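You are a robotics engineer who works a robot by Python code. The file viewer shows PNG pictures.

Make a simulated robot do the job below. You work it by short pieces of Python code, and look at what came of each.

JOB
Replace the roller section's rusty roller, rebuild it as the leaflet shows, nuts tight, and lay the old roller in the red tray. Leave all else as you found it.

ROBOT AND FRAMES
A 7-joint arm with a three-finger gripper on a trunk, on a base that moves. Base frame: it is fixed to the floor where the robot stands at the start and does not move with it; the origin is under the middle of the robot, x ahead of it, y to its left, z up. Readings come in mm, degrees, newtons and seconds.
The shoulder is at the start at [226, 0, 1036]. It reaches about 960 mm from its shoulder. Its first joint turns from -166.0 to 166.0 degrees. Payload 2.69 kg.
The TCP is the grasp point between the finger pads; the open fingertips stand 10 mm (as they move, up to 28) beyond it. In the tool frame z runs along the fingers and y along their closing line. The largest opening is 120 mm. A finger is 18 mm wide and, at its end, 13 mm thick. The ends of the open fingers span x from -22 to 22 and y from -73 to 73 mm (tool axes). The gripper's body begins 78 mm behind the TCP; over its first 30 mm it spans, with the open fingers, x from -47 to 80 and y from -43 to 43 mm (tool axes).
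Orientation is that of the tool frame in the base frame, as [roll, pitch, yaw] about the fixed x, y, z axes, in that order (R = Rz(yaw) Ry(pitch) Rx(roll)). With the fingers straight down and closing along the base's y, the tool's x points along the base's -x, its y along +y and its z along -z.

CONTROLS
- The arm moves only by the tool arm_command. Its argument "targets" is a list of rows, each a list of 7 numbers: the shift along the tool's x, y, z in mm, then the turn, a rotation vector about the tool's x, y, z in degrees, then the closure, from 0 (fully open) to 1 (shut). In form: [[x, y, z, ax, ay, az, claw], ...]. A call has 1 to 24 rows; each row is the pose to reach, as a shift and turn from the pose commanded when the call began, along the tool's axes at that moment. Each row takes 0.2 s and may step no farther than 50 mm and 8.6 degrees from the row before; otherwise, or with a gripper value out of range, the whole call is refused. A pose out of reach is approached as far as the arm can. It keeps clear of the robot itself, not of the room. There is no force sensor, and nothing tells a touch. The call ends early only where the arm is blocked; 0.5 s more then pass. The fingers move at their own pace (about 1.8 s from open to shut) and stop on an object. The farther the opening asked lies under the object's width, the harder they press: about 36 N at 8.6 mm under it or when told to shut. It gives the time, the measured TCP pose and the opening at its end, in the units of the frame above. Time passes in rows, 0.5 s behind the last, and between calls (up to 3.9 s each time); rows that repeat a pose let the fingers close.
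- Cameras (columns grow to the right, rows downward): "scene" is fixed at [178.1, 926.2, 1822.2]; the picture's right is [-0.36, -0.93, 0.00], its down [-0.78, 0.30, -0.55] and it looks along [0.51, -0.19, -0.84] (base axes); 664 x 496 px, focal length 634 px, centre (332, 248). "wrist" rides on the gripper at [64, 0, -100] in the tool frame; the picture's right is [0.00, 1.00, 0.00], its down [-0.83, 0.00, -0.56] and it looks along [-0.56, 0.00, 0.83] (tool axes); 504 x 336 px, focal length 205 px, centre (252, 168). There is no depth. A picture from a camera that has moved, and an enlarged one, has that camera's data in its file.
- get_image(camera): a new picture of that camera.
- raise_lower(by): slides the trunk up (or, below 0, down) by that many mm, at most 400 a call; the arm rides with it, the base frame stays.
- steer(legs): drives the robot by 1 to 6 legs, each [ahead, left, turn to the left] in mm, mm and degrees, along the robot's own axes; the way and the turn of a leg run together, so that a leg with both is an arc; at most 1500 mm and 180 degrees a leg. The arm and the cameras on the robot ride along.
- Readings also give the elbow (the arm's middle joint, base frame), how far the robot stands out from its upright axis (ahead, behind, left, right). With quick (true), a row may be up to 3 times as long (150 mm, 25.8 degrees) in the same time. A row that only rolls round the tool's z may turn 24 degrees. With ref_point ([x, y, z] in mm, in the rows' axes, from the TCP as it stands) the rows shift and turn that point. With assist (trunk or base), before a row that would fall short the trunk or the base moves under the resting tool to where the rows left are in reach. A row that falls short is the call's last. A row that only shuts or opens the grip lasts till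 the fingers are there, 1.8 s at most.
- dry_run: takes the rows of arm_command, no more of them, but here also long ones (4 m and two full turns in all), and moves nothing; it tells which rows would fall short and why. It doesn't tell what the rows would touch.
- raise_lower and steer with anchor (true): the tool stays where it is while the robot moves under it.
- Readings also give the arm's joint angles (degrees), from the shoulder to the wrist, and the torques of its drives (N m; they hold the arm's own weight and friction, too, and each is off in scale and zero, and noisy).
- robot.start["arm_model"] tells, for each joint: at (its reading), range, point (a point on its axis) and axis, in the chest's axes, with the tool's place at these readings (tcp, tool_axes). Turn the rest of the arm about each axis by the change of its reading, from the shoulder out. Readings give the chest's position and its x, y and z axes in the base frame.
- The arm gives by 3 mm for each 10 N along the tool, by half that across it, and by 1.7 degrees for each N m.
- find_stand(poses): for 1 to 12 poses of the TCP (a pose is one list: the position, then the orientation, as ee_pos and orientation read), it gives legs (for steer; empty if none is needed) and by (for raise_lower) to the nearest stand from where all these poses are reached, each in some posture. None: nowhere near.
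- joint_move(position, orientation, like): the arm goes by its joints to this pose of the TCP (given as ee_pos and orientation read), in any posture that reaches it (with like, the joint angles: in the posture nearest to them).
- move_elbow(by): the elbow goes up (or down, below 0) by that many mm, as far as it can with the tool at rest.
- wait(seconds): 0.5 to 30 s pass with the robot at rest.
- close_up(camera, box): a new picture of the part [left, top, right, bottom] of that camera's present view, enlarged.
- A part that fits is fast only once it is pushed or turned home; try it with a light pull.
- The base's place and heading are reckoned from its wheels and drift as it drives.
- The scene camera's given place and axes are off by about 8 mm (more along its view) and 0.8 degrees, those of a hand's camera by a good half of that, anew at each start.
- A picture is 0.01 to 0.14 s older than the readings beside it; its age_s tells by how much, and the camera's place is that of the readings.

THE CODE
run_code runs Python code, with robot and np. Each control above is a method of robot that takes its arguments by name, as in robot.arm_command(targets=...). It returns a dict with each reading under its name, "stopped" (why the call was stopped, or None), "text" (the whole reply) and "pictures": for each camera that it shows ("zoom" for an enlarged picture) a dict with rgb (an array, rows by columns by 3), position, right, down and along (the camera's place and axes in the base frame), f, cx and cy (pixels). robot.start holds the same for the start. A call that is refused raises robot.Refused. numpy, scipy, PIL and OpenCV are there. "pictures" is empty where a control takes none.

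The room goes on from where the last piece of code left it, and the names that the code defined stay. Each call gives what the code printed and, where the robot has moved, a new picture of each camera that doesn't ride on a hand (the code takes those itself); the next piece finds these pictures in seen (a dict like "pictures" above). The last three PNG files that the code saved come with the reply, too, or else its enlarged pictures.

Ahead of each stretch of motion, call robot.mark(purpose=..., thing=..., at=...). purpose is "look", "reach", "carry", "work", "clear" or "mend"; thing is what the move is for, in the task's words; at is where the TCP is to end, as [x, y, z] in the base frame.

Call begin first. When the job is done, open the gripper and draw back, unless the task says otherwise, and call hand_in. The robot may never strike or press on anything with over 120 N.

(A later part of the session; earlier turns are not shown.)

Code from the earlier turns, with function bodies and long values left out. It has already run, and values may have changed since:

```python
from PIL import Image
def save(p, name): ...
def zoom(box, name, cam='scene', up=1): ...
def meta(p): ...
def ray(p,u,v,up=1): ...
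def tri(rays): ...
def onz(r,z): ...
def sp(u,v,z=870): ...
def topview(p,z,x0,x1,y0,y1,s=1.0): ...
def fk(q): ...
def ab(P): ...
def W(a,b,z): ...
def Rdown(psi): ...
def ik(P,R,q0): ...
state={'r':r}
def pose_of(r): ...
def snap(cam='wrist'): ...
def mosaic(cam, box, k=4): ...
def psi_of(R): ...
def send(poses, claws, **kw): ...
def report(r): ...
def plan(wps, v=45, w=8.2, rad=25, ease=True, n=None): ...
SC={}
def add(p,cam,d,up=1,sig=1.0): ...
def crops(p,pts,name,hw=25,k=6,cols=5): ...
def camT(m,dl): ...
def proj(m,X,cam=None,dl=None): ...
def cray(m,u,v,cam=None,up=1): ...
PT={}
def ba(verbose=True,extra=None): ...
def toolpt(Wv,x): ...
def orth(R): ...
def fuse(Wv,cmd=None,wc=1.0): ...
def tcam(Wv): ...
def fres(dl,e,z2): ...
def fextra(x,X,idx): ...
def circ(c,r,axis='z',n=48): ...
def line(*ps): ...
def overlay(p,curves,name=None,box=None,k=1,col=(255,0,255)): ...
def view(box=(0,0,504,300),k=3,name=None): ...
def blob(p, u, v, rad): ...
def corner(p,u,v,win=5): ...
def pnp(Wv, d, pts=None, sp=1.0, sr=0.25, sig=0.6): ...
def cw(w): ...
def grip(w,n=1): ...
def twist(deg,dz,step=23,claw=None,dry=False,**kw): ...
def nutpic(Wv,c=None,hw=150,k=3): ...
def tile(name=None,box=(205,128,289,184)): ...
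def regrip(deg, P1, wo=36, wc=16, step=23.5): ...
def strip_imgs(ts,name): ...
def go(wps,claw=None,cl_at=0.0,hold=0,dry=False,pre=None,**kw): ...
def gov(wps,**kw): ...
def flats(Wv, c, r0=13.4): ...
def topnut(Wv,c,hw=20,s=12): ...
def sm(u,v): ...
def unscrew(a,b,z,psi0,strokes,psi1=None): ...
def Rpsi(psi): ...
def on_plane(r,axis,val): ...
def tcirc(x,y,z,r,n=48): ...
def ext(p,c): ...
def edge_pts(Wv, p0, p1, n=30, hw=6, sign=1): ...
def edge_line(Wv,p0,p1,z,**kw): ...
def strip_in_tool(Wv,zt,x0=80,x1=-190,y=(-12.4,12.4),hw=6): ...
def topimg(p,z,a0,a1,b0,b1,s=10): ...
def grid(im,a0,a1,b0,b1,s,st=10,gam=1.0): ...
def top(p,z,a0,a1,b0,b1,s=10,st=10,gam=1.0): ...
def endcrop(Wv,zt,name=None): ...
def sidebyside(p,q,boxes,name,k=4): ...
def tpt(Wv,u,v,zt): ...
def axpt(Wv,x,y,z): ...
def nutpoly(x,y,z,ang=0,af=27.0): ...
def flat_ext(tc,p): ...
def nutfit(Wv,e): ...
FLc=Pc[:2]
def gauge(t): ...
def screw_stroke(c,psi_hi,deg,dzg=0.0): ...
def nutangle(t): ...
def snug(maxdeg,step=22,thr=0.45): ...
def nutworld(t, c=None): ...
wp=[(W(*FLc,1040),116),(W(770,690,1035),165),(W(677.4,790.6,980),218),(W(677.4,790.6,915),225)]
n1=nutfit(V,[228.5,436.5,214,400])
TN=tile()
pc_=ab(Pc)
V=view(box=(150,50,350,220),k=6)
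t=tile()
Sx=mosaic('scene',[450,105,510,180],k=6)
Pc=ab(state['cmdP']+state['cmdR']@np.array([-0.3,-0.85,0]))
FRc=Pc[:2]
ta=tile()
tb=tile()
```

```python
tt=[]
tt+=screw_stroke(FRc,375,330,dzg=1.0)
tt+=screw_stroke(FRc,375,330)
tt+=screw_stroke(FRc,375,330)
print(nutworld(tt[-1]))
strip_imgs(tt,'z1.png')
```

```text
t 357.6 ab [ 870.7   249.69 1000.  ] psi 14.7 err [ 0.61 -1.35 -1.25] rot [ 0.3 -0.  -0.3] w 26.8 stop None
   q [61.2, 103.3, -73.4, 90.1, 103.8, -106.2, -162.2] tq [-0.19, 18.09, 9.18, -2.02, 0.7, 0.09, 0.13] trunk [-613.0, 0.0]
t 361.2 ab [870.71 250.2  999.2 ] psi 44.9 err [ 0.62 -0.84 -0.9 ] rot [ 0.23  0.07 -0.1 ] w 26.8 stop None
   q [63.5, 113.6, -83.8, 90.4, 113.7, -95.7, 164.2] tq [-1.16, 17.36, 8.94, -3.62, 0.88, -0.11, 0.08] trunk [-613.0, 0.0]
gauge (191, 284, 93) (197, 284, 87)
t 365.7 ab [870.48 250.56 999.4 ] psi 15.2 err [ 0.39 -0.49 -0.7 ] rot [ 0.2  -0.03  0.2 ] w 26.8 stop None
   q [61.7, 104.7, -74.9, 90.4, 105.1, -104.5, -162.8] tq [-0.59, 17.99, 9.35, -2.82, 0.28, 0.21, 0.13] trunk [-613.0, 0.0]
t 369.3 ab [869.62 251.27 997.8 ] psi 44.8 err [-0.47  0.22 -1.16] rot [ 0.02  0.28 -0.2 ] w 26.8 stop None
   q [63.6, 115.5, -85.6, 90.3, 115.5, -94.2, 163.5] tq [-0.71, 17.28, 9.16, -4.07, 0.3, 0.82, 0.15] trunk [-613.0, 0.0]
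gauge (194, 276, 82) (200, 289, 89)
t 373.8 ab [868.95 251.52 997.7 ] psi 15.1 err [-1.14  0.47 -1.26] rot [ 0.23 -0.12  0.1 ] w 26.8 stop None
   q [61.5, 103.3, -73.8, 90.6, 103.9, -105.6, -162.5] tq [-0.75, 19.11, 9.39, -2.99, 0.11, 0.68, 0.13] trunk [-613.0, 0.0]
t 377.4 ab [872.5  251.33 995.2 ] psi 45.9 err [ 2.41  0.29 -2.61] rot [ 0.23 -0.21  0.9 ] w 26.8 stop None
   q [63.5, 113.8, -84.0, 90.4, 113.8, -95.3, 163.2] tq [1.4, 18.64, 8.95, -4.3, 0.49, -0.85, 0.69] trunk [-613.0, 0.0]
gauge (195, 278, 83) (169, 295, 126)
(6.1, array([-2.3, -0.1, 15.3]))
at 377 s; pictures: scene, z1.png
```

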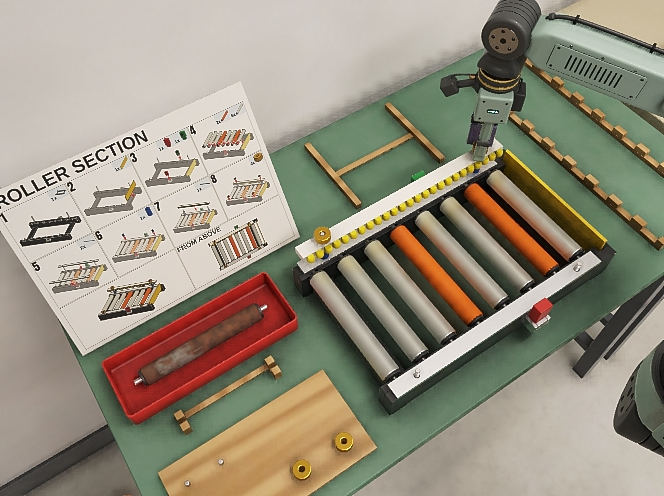

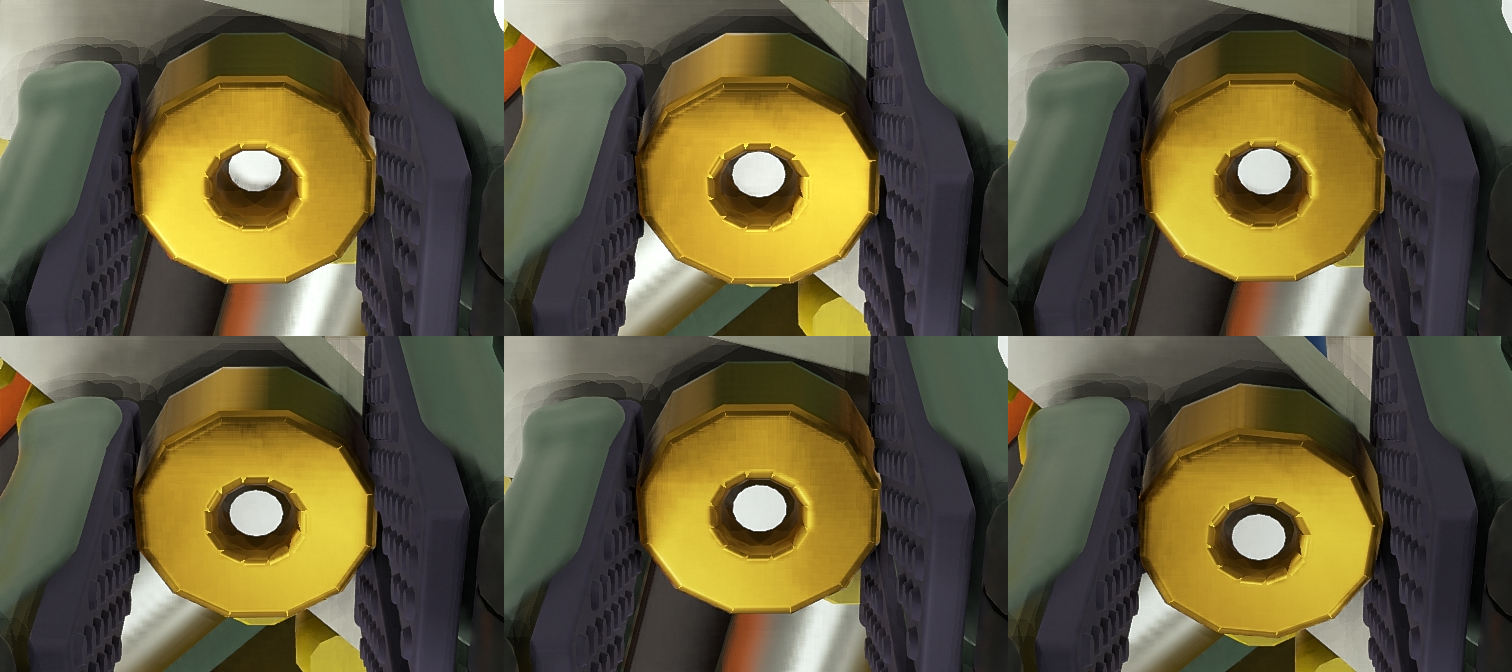

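```python
robot.mark(purpose='reach',thing='near left nut',at=list(map(float,W(605.7,718.2,889.5))))
wp=[(W(*FRc,1040),45),(W(760,480,1040),160),(W(605.7,718.2,1000),285),(W(605.7,718.2,915),300)]
r=go(wp,w=18,v=42,rad=[18,70,45],pre=cw(38))
V=view(box=(190,90,310,200),k=6)
overlay(V,[axpt(V,0,0,872.3),circ(ab(axpt(V,0,0,872.3)),13.7)],'z1.png')
Sx=mosaic('scene',[285,100,520,290],k=6)
Image.fromarray(np.vstack([np.hstack([top(p,964.6,835,900,550,630,s=8),top(p,964.6,835,900,205,285,s=8)]) for p in (SC['far'],Sx)])).save('z2.png')
```

```text
t 382.0 ab [603.88 720.06 915.3 ] psi 300.1 err [-1.82  1.86  0.3 ] rot [ 0.21 -0.05  0.1 ] w 37.8 stop None
   q [6.1, 100.6, -77.9, 118.8, 105.1, -95.5, -5.8] tq [0.47, 14.23, 8.73, -3.55, 0.0, 0.06, 0.13] trunk [-613.0, 0.0]
at 382 s; pictures: scene, z1.png, z2.png
```

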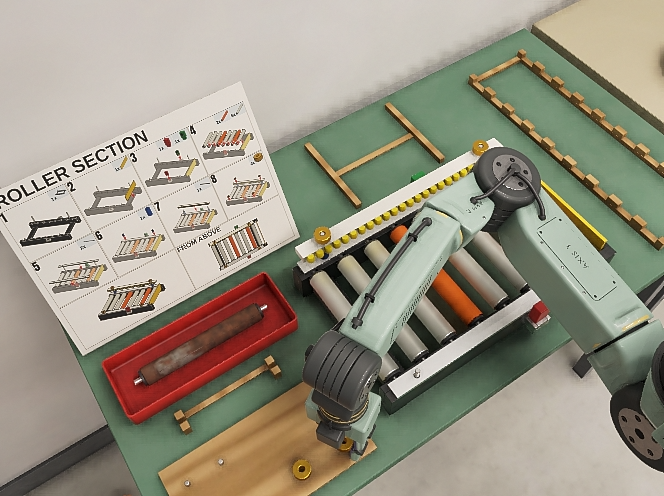

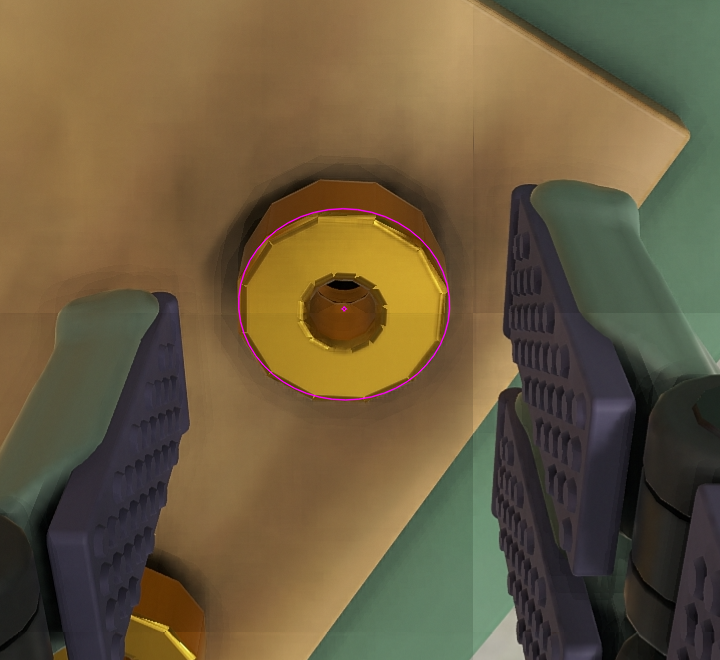

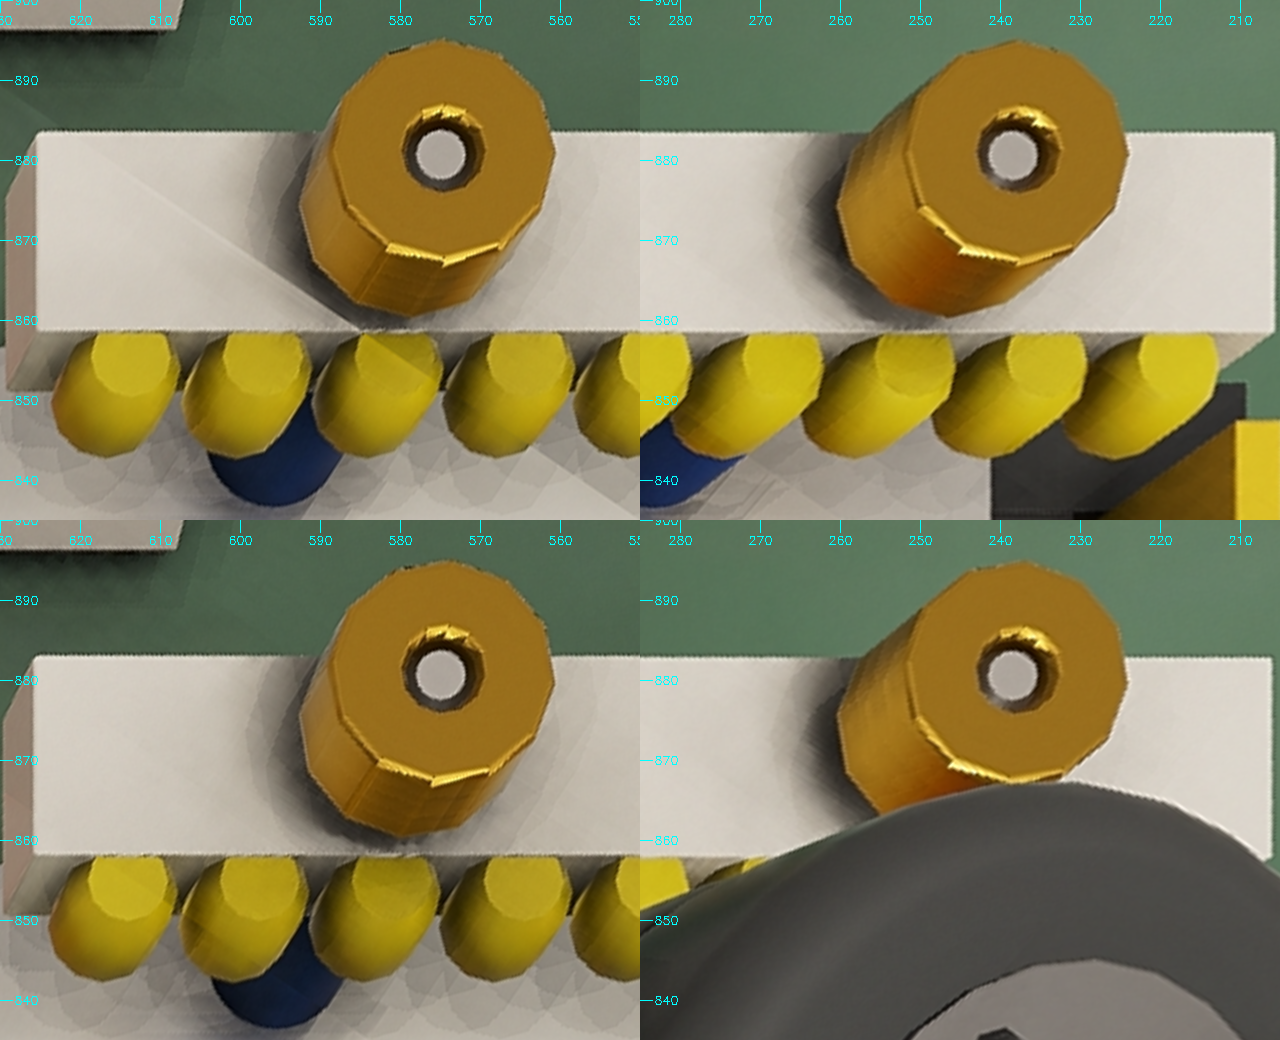

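```python
n1=nutfit(V,[239,447,212.5,400])
Pc=state['cmdP']+state['cmdR']@np.array([n1[0],n1[1]-0.3,n1[2]-17.8]); print(ab(Pc))
r=go([(Pc,299)],v=12)
r=grip(16); TN=tile()
robot.mark(purpose='carry',thing='near left nut',at=list(map(float,W(616.5,579.5,955))))
pc_=ab(Pc)
r=go([(W(pc_[0],pc_[1],985),330),(W(616.5,579.5,1000),440),(W(616.5,579.5,973),450)],w=19,v=38,rad=[40,20])
V=view(box=(150,50,350,220),k=6); t=tile(); strip_imgs([TN,t],'z2.png')
overlay(V,[PT[n] for n in PT]+[circ((616.18,580.42,916.9),4),line((616.18,580.42,916.9),(616.18,580.42,932.6))],'z1.png')
```

```text
nut in tool [-0.21 -0.16 42.32] [ 0.16 -0.16 -0.17  0.19]
[605.99 718.48 890.48]
t 383.2 ab [606.08 719.36 890.8 ] psi 299.1 err [0.08 0.88 0.32] rot [ 0.26 -0.14  0.1 ] w 37.8 stop None
   q [6.3, 98.7, -80.4, 120.0, 102.2, -93.9, -4.6] tq [0.89, 13.91, 7.91, -2.74, -0.05, 0.13, 0.12] trunk [-613.0, 0.0]
t 384.2 ab [606.05 719.26 890.6 ] psi 299.1 err [0.06 0.78 0.12] rot [ 0.26 -0.14  0.1 ] w 27.0 stop None
   q [6.3, 98.7, -80.4, 120.0, 102.2, -93.9, -4.6] tq [0.06, 14.2, 8.99, -3.16, -0.08, 0.07, 0.1] trunk [-613.0, 0.0]
t 386.6 ab [616.01 579.65 971.8 ] psi 90.4 err [-0.49  0.15 -1.2 ] rot [0.4 0.  0.4] w 27.0 stop None
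   q [28.3, 98.0, -62.1, 131.4, 115.1, -104.8, -162.2] tq [0.04, 13.36, 7.37, -4.63, 0.07, 0.03, 0.16] trunk [-613.0, 0.0]
at 387 s; pictures: scene, z2.png, z1.png
```

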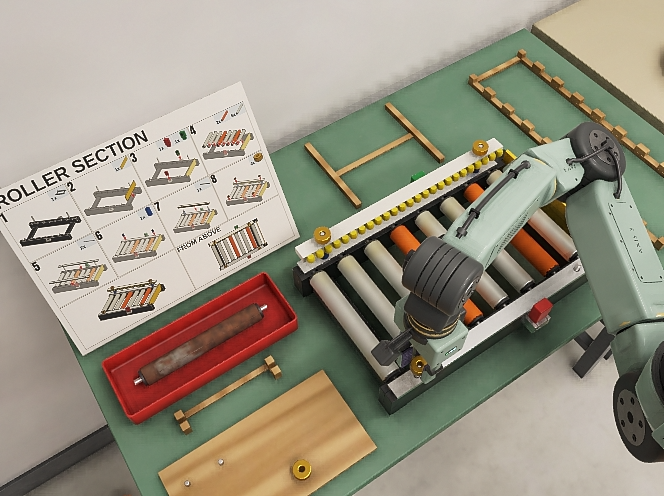

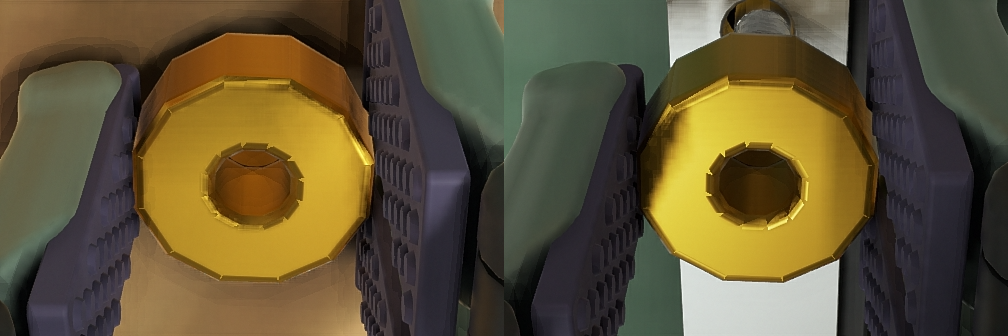

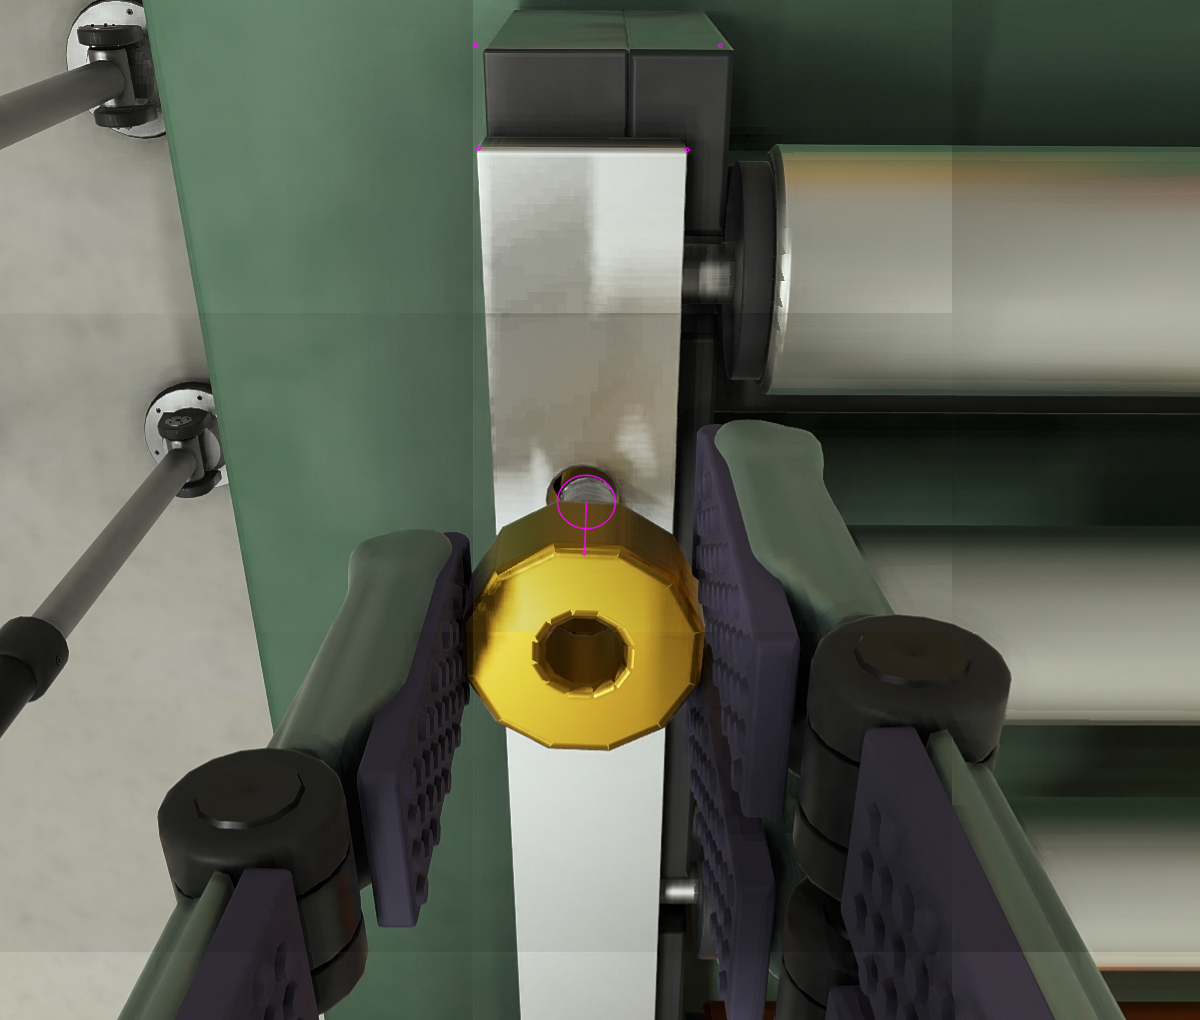

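```python
Pc=ab(state['cmdP']+state['cmdR']@np.array([0.35,-0.45,0])); NLc=Pc[:2]; print(NLc)
r=go([(W(*NLc,968),450),(W(*NLc,954.4),450)],v=7,rad=2)
ta=tile()
robot.mark(purpose='work',thing='near left nut',at=list(map(float,W(*NLc,951))))
r=twist(-330,-1.15)
tb=tile(); print(gauge(ta),gauge(tb)); strip_imgs([t,ta,tb],'z1.png')
```

```text
[616.05 579.85]
t 387.6 ab [615.78 581.86 954.4 ] psi 90.1 err [-0.27  2.01  0.  ] rot [0.4 0.1 0.1] w 27.0 stop None
   q [28.7, 96.6, -64.8, 133.0, 112.5, -103.2, -161.9] tq [0.95, 11.97, 5.97, -3.81, 0.2, -0.04, 0.09] trunk [-613.0, 0.0]
t 391.3 ab [616.6  580.03 953.9 ] psi 119.9 err [0.55 0.18 0.65] rot [ 0.15  0.26 -0.1 ] w 27.0 stop None
   q [35.1, 112.0, -70.3, 132.7, 119.4, -88.7, 160.9] tq [1.2, 11.65, 6.05, -4.69, -0.12, -0.07, 0.11] trunk [-613.0, 0.0]
(184, 280, 96) (188, 282, 94)
at 391 s; pictures: scene, z1.png
```

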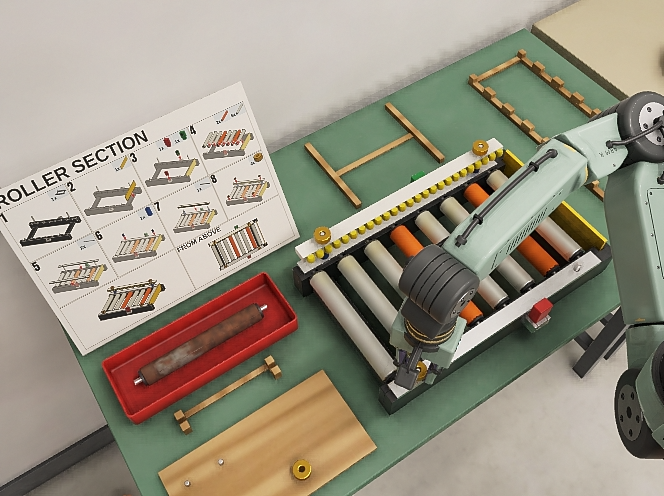

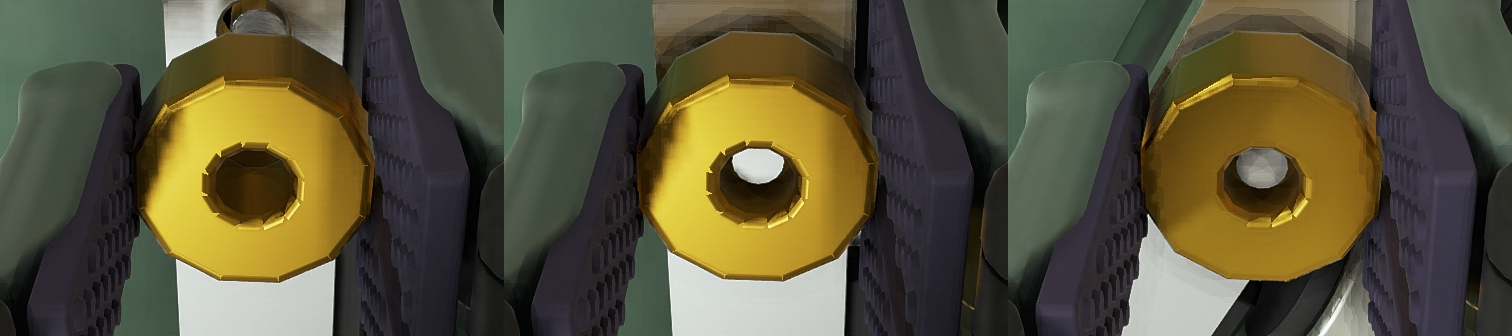

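```python
tt=[]
tt+=screw_stroke(NLc,450,330,dzg=1.4)
tt+=screw_stroke(NLc,450,330)
tt+=screw_stroke(NLc,450,330)
print(nutworld(tt[-1]))
strip_imgs(tt,'z1.png')
```

```text
t 395.8 ab [616.97 579.85 954.2 ] psi 90.2 err [ 0.92 -0.   -0.45] rot [0.1 0.  0.2] w 27.0 stop None
   q [28.3, 96.0, -64.9, 132.9, 112.2, -104.0, -161.7] tq [0.57, 12.41, 7.51, -3.91, 0.08, 0.01, 0.09] trunk [-613.0, 0.0]
t 400.0 ab [616.44 579.76 953.  ] psi 120.1 err [ 0.39 -0.09 -0.5 ] rot [0.29 0.22 0.1 ] w 27.0 stop None
   q [35.1, 111.8, -70.4, 132.9, 119.1, -88.6, 160.8] tq [0.91, 12.22, 9.14, -6.07, -0.06, 0.0, 0.09] trunk [-613.0, 0.0]
gauge (184, 276, 92) (189, 276, 87)
t 405.2 ab [615.63 580.25 954.9 ] psi 90.1 err [-0.42  0.4   1.4 ] rot [0.4 0.  0.1] w 27.0 stop None
   q [28.5, 96.0, -64.5, 133.0, 112.3, -104.0, -161.5] tq [0.79, 12.49, 6.85, -4.49, -0.39, -0.05, 0.12] trunk [-613.0, 0.0]
t 408.8 ab [615.28 580.54 953.5 ] psi 120.1 err [-0.77  0.69  1.14] rot [ 0.04 -0.15  0.1 ] w 27.0 stop None
   q [34.8, 111.5, -70.1, 132.8, 118.9, -89.3, 161.3] tq [0.4, 11.31, 6.84, -5.0, -0.05, 0.04, 0.13] trunk [-613.0, 0.0]
gauge (180, 267, 87) (186, 268, 82)
t 413.3 ab [615.18 579.64 954.1 ] psi 90.0 err [-0.87 -0.21  1.74] rot [ 0.4 -0.1  0. ] w 27.0 stop None
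   q [28.3, 95.9, -64.2, 133.0, 112.3, -104.2, -161.4] tq [1.15, 13.41, 7.55, -4.96, -0.39, -0.02, 0.14] trunk [-613.0, 0.0]
t 417.4 ab [615.59 579.65 952.5 ] psi 120.5 err [-0.46 -0.2   1.29] rot [0.16 0.04 0.5 ] w 27.0 stop None
   q [34.7, 111.2, -70.4, 133.1, 118.6, -89.2, 161.1] tq [0.21, 10.33, 5.94, -5.1, 0.07, 0.1, 0.25] trunk [-613.0, 0.0]
gauge (187, 268, 81) (192, 269, 77)
(4.5, array([-0.6,  0.6, 19.5]))
at 417 s; pictures: scene, z1.png
```

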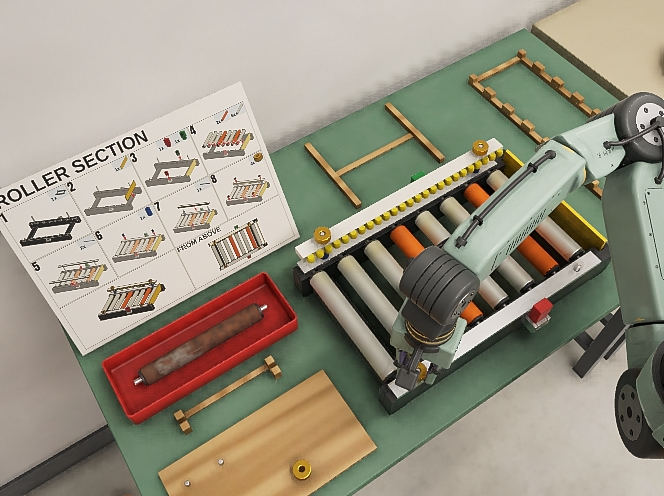

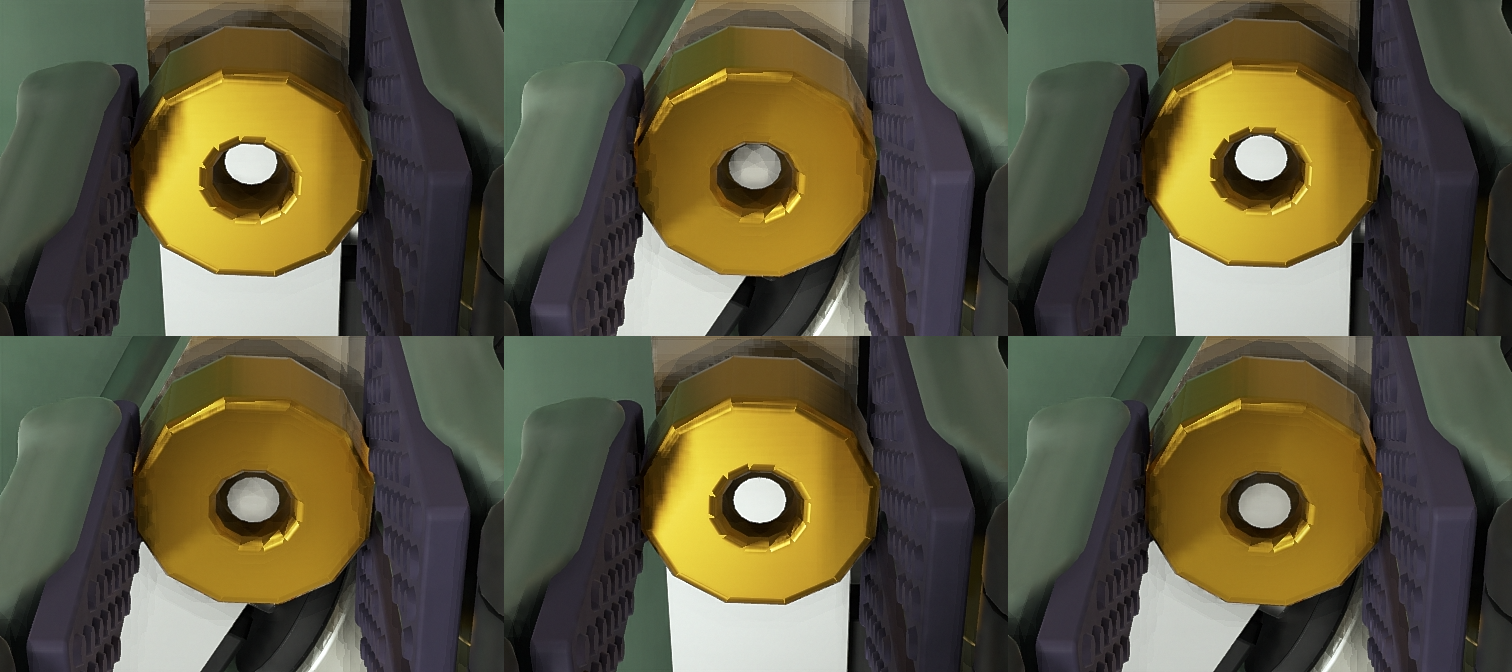

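```python
r=regrip(118,W(*NLc,state['cmdP'][2]-0.8)); t2=[tile()]; print(nutworld(t2[-1]))
for dg in (46,22,22):
    r=twist(-dg,-0.1); t2.append(tile()); print('>>',state['psi'],r['joint torques'][6],nutworld(t2[-1]),gauge(t2[-1]))
strip_imgs(t2,'z1.png')
```

```text
t 420.6 ab [615.57 579.55 950.8 ] psi 238.2 err [-0.48 -0.3   0.39] rot [0.3 0.  0.2] w 27.0 stop None
   q [30.4, 99.9, -66.5, 133.2, 113.5, -99.7, 48.5] tq [-0.29, 12.47, 7.16, -4.51, 0.03, 0.17, 0.17] trunk [-613.0, 0.0]
(-0.9, array([-1.8,  0.2, 18.1]))
t 421.6 ab [615.77 579.5  950.6 ] psi 192.5 err [-0.28 -0.35  0.29] rot [0.3 0.  0.5] w 27.0 stop None
   q [33.9, 108.3, -69.7, 133.3, 117.0, -91.4, 90.4] tq [0.73, 11.36, 6.65, -6.12, 0.01, 0.18, 0.34] trunk [-613.0, 0.0]
>> 192.0 0.34 (13.0, array([-1.3,  0.6, 17.9])) (204, 284, 80)
t 422.3 ab [615.64 580.76 950.1 ] psi 171.0 err [-0.41  0.91 -0.11] rot [0.22 0.12 1.  ] w 27.0 stop None
   q [33.9, 108.8, -70.1, 133.3, 117.2, -90.8, 111.7] tq [0.95, 11.79, 6.96, -5.95, -0.09, -0.19, 0.61] trunk [-613.0, 0.0]
>> 170.0 0.61 (-7.5, array([-1.9, -0. , 17.6])) (210, 287, 77)
t 423.0 ab [615.82 580.21 950.  ] psi 148.3 err [-0.23  0.36 -0.11] rot [0.3 0.  0.3] w 27.0 stop None
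   q [34.2, 109.6, -70.1, 133.2, 117.7, -90.4, 134.0] tq [1.86, 11.89, 7.19, -5.45, -0.23, -0.35, 0.48] trunk [-613.0, 0.0]
>> 148.0 0.48 (3.0, array([-1.1,  0.6, 17.3])) (206, 283, 77)
at 423 s; pictures: scene, z1.png
```

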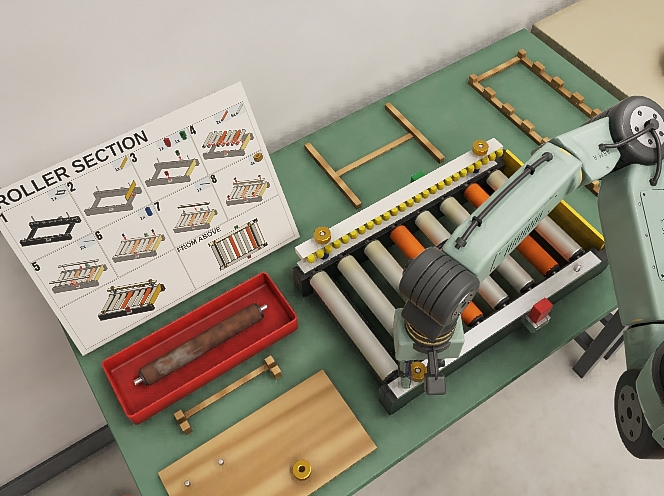

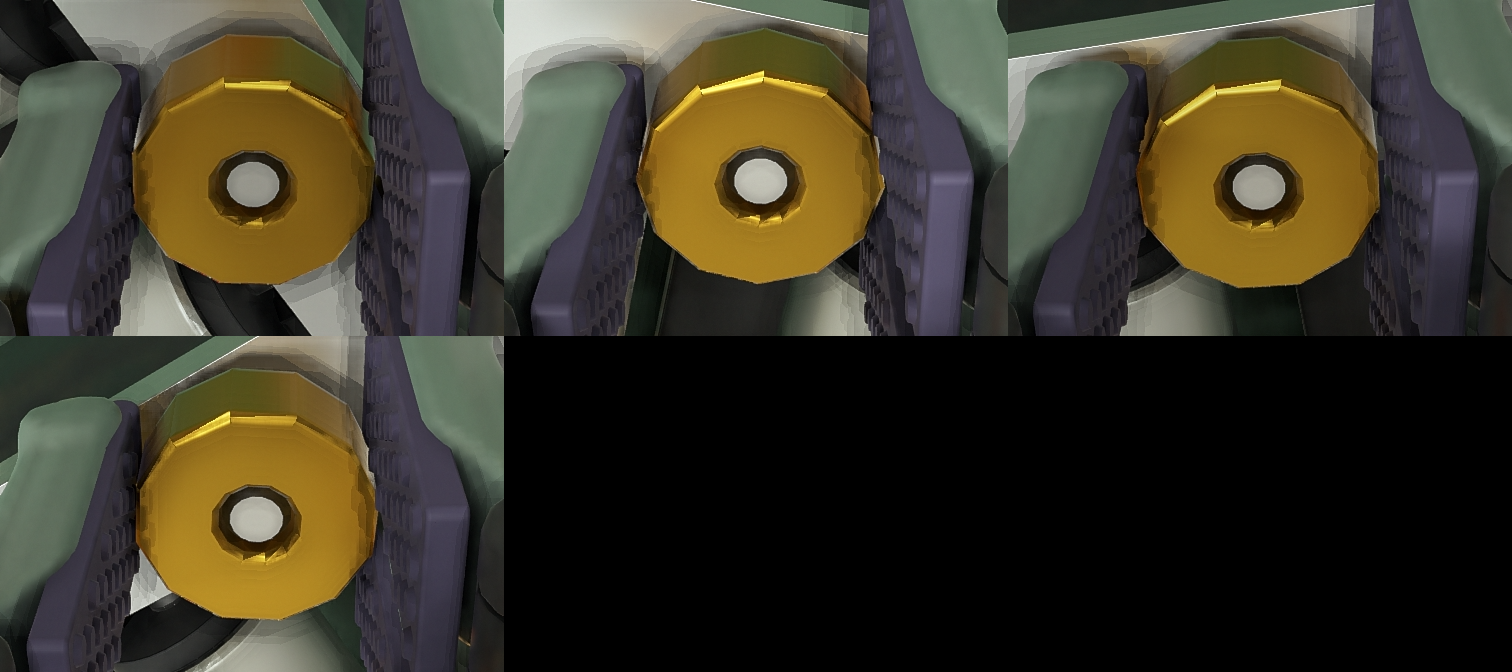

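```python
robot.mark(purpose='reach',thing='near right nut',at=list(map(float,W(605.7,791.5,890.3))))
wp=[(W(*NLc,1000),150),(W(605.7,791.5,985),232),(W(605.7,791.5,915),240)]
r=go(wp,w=14,v=40,rad=[22,45],pre=cw(38))
V=view(box=(190,90,310,200),k=6)
overlay(V,[axpt(V,0,0,872.3),circ(ab(axpt(V,0,0,872.3)),13.7)],'z1.png')
```

```text
t 425.9 ab [606.8  791.26 915.3 ] psi 240.2 err [ 1.1  -0.24  0.3 ] rot [0.08 0.01 0.2 ] w 37.6 stop None
   q [-5.7, 98.2, -79.4, 106.6, 101.1, -97.9, 53.4] tq [0.72, 16.77, 8.84, -3.22, 0.16, -0.1, 0.03] trunk [-613.0, 0.0]
at 426 s; pictures: scene, z1.png
```

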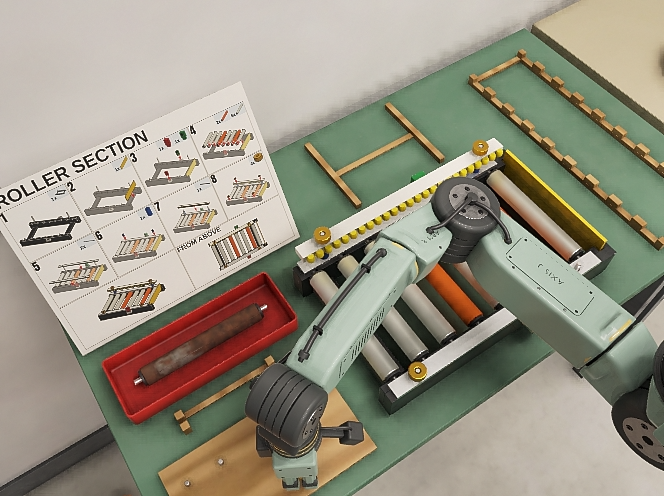

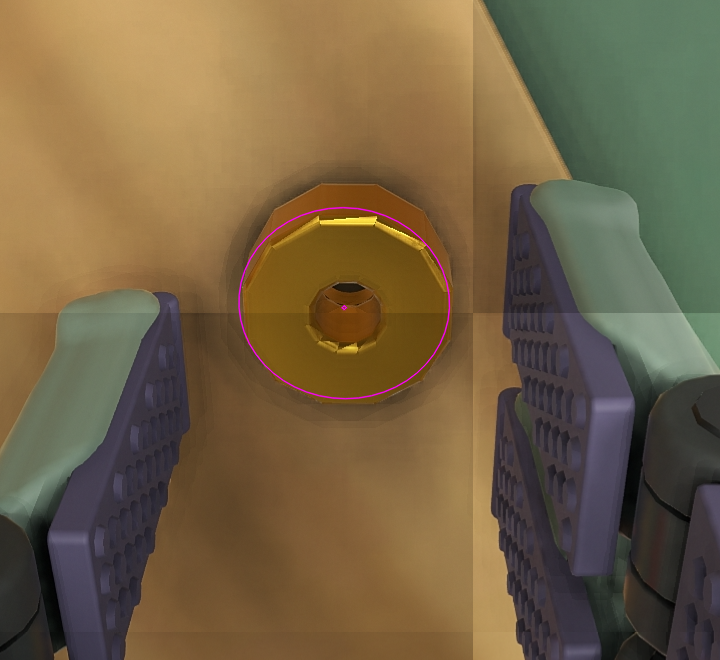

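```python
n1=nutfit(V,[243,451,216.5,403])
Pc=state['cmdP']+state['cmdR']@np.array([n1[0],n1[1]-0.3,n1[2]-17.8]); print(ab(Pc))
r=go([(Pc,240)],v=12)
r=grip(16); TN=tile()
robot.mark(purpose='carry',thing='near right nut',at=list(map(float,W(616.3,250,955))))
pc_=ab(Pc)
r=go([(W(pc_[0],pc_[1],985),245),(W(625,600,1015),285),(W(616.3,250,1015),374),(W(616.3,250,973),381)],w=12,v=44,rad=[35,70,28])
V=view(box=(150,50,350,220),k=6); t=tile(); strip_imgs([TN,t],'z2.png')
overlay(V,[PT[n] for n in PT]+[circ((616.28,250.52,916.9),4),line((616.28,250.52,916.9),(616.28,250.52,932.6))],'z1.png')
```

```text
nut in tool [-0.7   0.36 42.29] [ 0.33 -0.33 -0.35  0.38]
[606.   792.01 890.5 ]
t 426.9 ab [606.44 793.29 891.  ] psi 240.1 err [0.44 1.28 0.5 ] rot [-0.01  0.06  0.1 ] w 37.6 stop None
   q [-5.5, 97.1, -81.9, 107.5, 99.3, -95.8, 53.6] tq [0.14, 16.29, 9.7, -2.5, 0.02, 0.11, -0.02] trunk [-613.0, 0.0]
t 427.9 ab [606.36 793.4  891.  ] psi 240.1 err [0.36 1.4  0.5 ] rot [0.08 0.01 0.1 ] w 26.6 stop None
   q [-5.5, 97.1, -81.9, 107.5, 99.3, -95.8, 53.6] tq [0.5, 16.66, 9.34, -2.29, 0.0, 0.11, 0.09] trunk [-613.0, 0.0]
t 431.7 ab [615.98 250.2  971.8 ] psi 21.0 err [-0.32  0.2  -1.2 ] rot [ 0.26  0.09 -0.  ] w 26.6 stop None
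   q [98.0, 98.8, -59.7, 136.6, 118.8, -103.4, -156.8] tq [0.31, 11.5, 7.17, -4.89, -0.08, 0.15, 0.11] trunk [-613.0, 0.0]
at 432 s; pictures: scene, z2.png, z1.png
```

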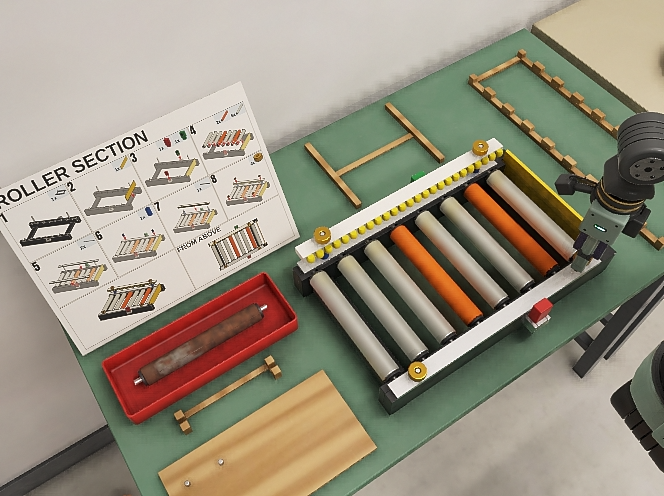

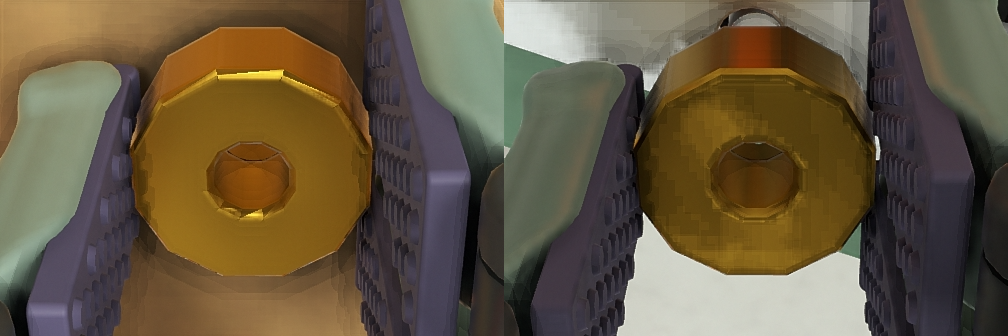

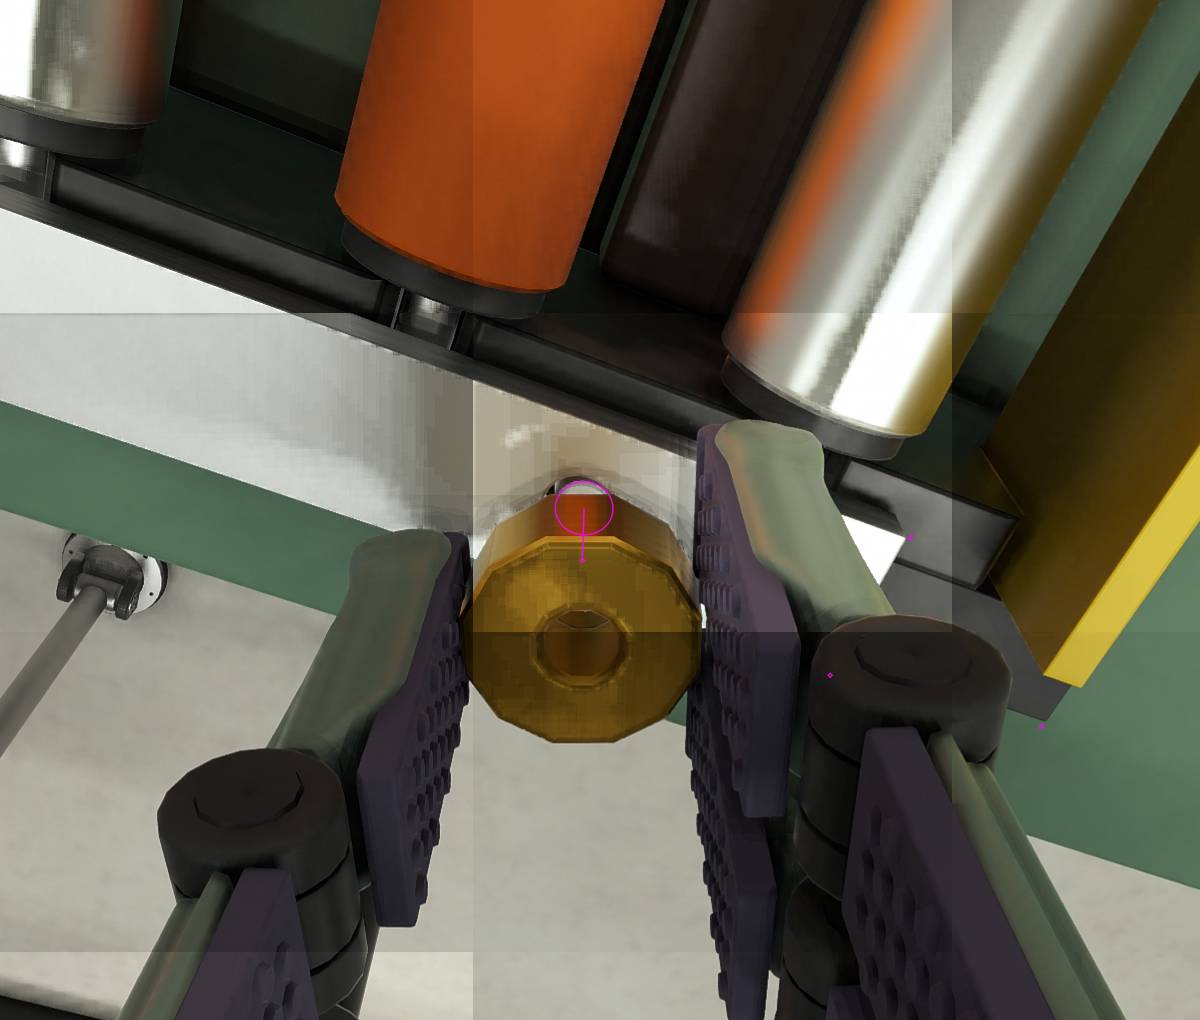

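```python
nn=nutfit(t,[132.5,371,69,275]); sb=tpt(V,582.5,507.5,971.8-916.9); print(sb)
Pc=ab(state['cmdP']+state['cmdR']@np.array([sb[0]-nn[0],sb[1]-nn[1],0])); NRc=Pc[:2]; print(NRc)
r=go([(W(*NRc,968),381),(W(*NRc,954.4),381)],v=7,rad=2)
ta=tile()
robot.mark(purpose='work',thing='near right nut',at=list(map(float,W(*NRc,951))))
r=twist(-330,-1.15)
tb=tile(); print(gauge(ta),gauge(tb)); strip_imgs([t,ta,tb],'z1.png')
```

```text
nut in tool [ 0.17  0.1  17.62] [-0.09  0.09  0.1  -0.11]
[ 0.16 -0.43 54.9 ]
[616.09 250.48]
t 432.8 ab [615.29 250.36 955.5 ] psi 20.9 err [-0.8  -0.13  1.1 ] rot [ 0.32  0.22 -0.1 ] w 26.6 stop None
   q [98.0, 97.2, -62.0, 138.1, 116.4, -102.7, -156.2] tq [-1.5, 11.95, 5.28, -3.39, 0.0, 0.9, 0.14] trunk [-613.0, 0.0]
t 436.4 ab [615.24 251.49 954.3 ] psi 51.3 err [-0.85  1.01  1.05] rot [0.14 0.13 0.3 ] w 26.6 stop None
   q [104.9, 111.2, -66.6, 138.3, 121.1, -88.8, 166.0] tq [0.52, 9.94, 4.88, -4.7, 0.13, 0.23, 0.21] trunk [-613.0, 0.0]
(178, 275, 97) (184, 276, 92)
at 436 s; pictures: scene, z1.png
```

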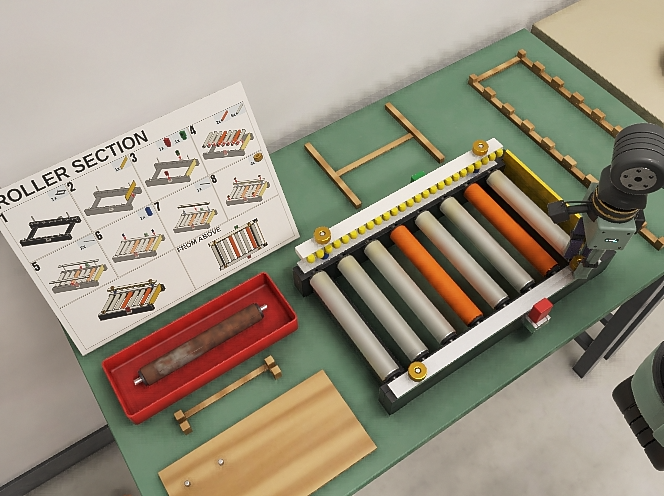

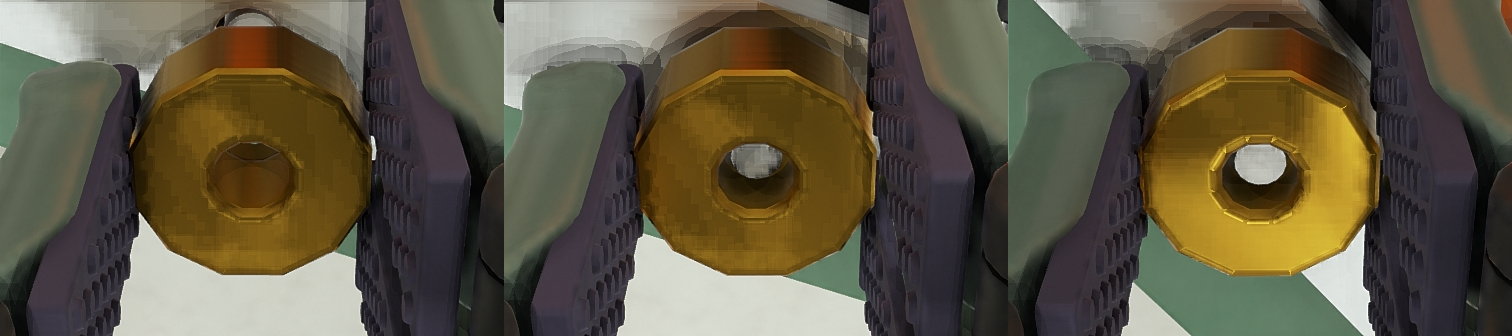

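```python
tt=[]
tt+=screw_stroke(NRc,381,330,dzg=1.0)
tt+=screw_stroke(NRc,381,330)
tt+=screw_stroke(NRc,381,330)
print(nutworld(tt[-1]))
strip_imgs(tt,'z1.png')
```

```text
t 441.1 ab [615.77 251.58 953.8 ] psi 21.1 err [-0.32  1.09 -0.45] rot [0.36 0.13 0.1 ] w 26.6 stop None
   q [97.8, 96.8, -62.0, 138.2, 116.0, -102.8, -156.3] tq [0.97, 11.95, 6.66, -5.36, -0.81, -0.47, 0.18] trunk [-613.0, 0.0]
t 444.7 ab [614.77 250.78 952.  ] psi 50.9 err [-1.32  0.29 -1.1 ] rot [ 0.44  0.01 -0.1 ] w 26.6 stop None
   q [104.8, 110.7, -66.6, 138.4, 121.0, -89.0, 166.6] tq [1.72, 10.93, 7.18, -6.22, -1.16, -0.41, 0.21] trunk [-613.0, 0.0]
gauge (194, 286, 92) (199, 280, 81)
t 449.7 ab [614.83 250.56 951.8 ] psi 21.1 err [-1.27  0.08 -1.3 ] rot [0.39 0.04 0.1 ] w 26.6 stop None
   q [97.6, 96.1, -62.0, 138.4, 115.6, -103.2, -155.9] tq [0.68, 12.45, 7.02, -5.19, -0.53, -0.22, 0.23] trunk [-613.0, 0.0]
t 453.3 ab [616.67 251.48 951.4 ] psi 50.9 err [ 0.58  0.99 -0.56] rot [ 0.27  0.28 -0.1 ] w 26.6 stop None
   q [104.3, 110.1, -66.9, 138.6, 120.3, -89.4, 167.0] tq [0.68, 11.17, 6.72, -6.91, -0.8, 0.48, 0.08] trunk [-613.0, 0.0]
gauge (198, 285, 87) (203, 284, 81)
t 458.3 ab [616.73 251.26 951.5 ] psi 21.2 err [ 0.63  0.78 -0.46] rot [ 0.43 -0.06  0.2 ] w 26.6 stop None
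   q [97.7, 96.1, -62.0, 138.4, 115.7, -103.2, -156.2] tq [0.59, 12.08, 6.64, -5.16, -0.61, -0.38, 0.11] trunk [-613.0, 0.0]
t 461.9 ab [615.26 250.67 950.4 ] psi 51.5 err [-0.83  0.18 -0.41] rot [0.36 0.08 0.5 ] w 26.6 stop None
   q [104.5, 110.0, -66.8, 138.7, 120.4, -89.3, 166.4] tq [0.72, 10.83, 6.48, -6.24, -0.64, 0.17, 0.23] trunk [-613.0, 0.0]
gauge (200, 282, 82) (206, 283, 77)
(1.6, array([-1.4,  0.3, 17.6]))
at 462 s; pictures: scene, z1.png
```

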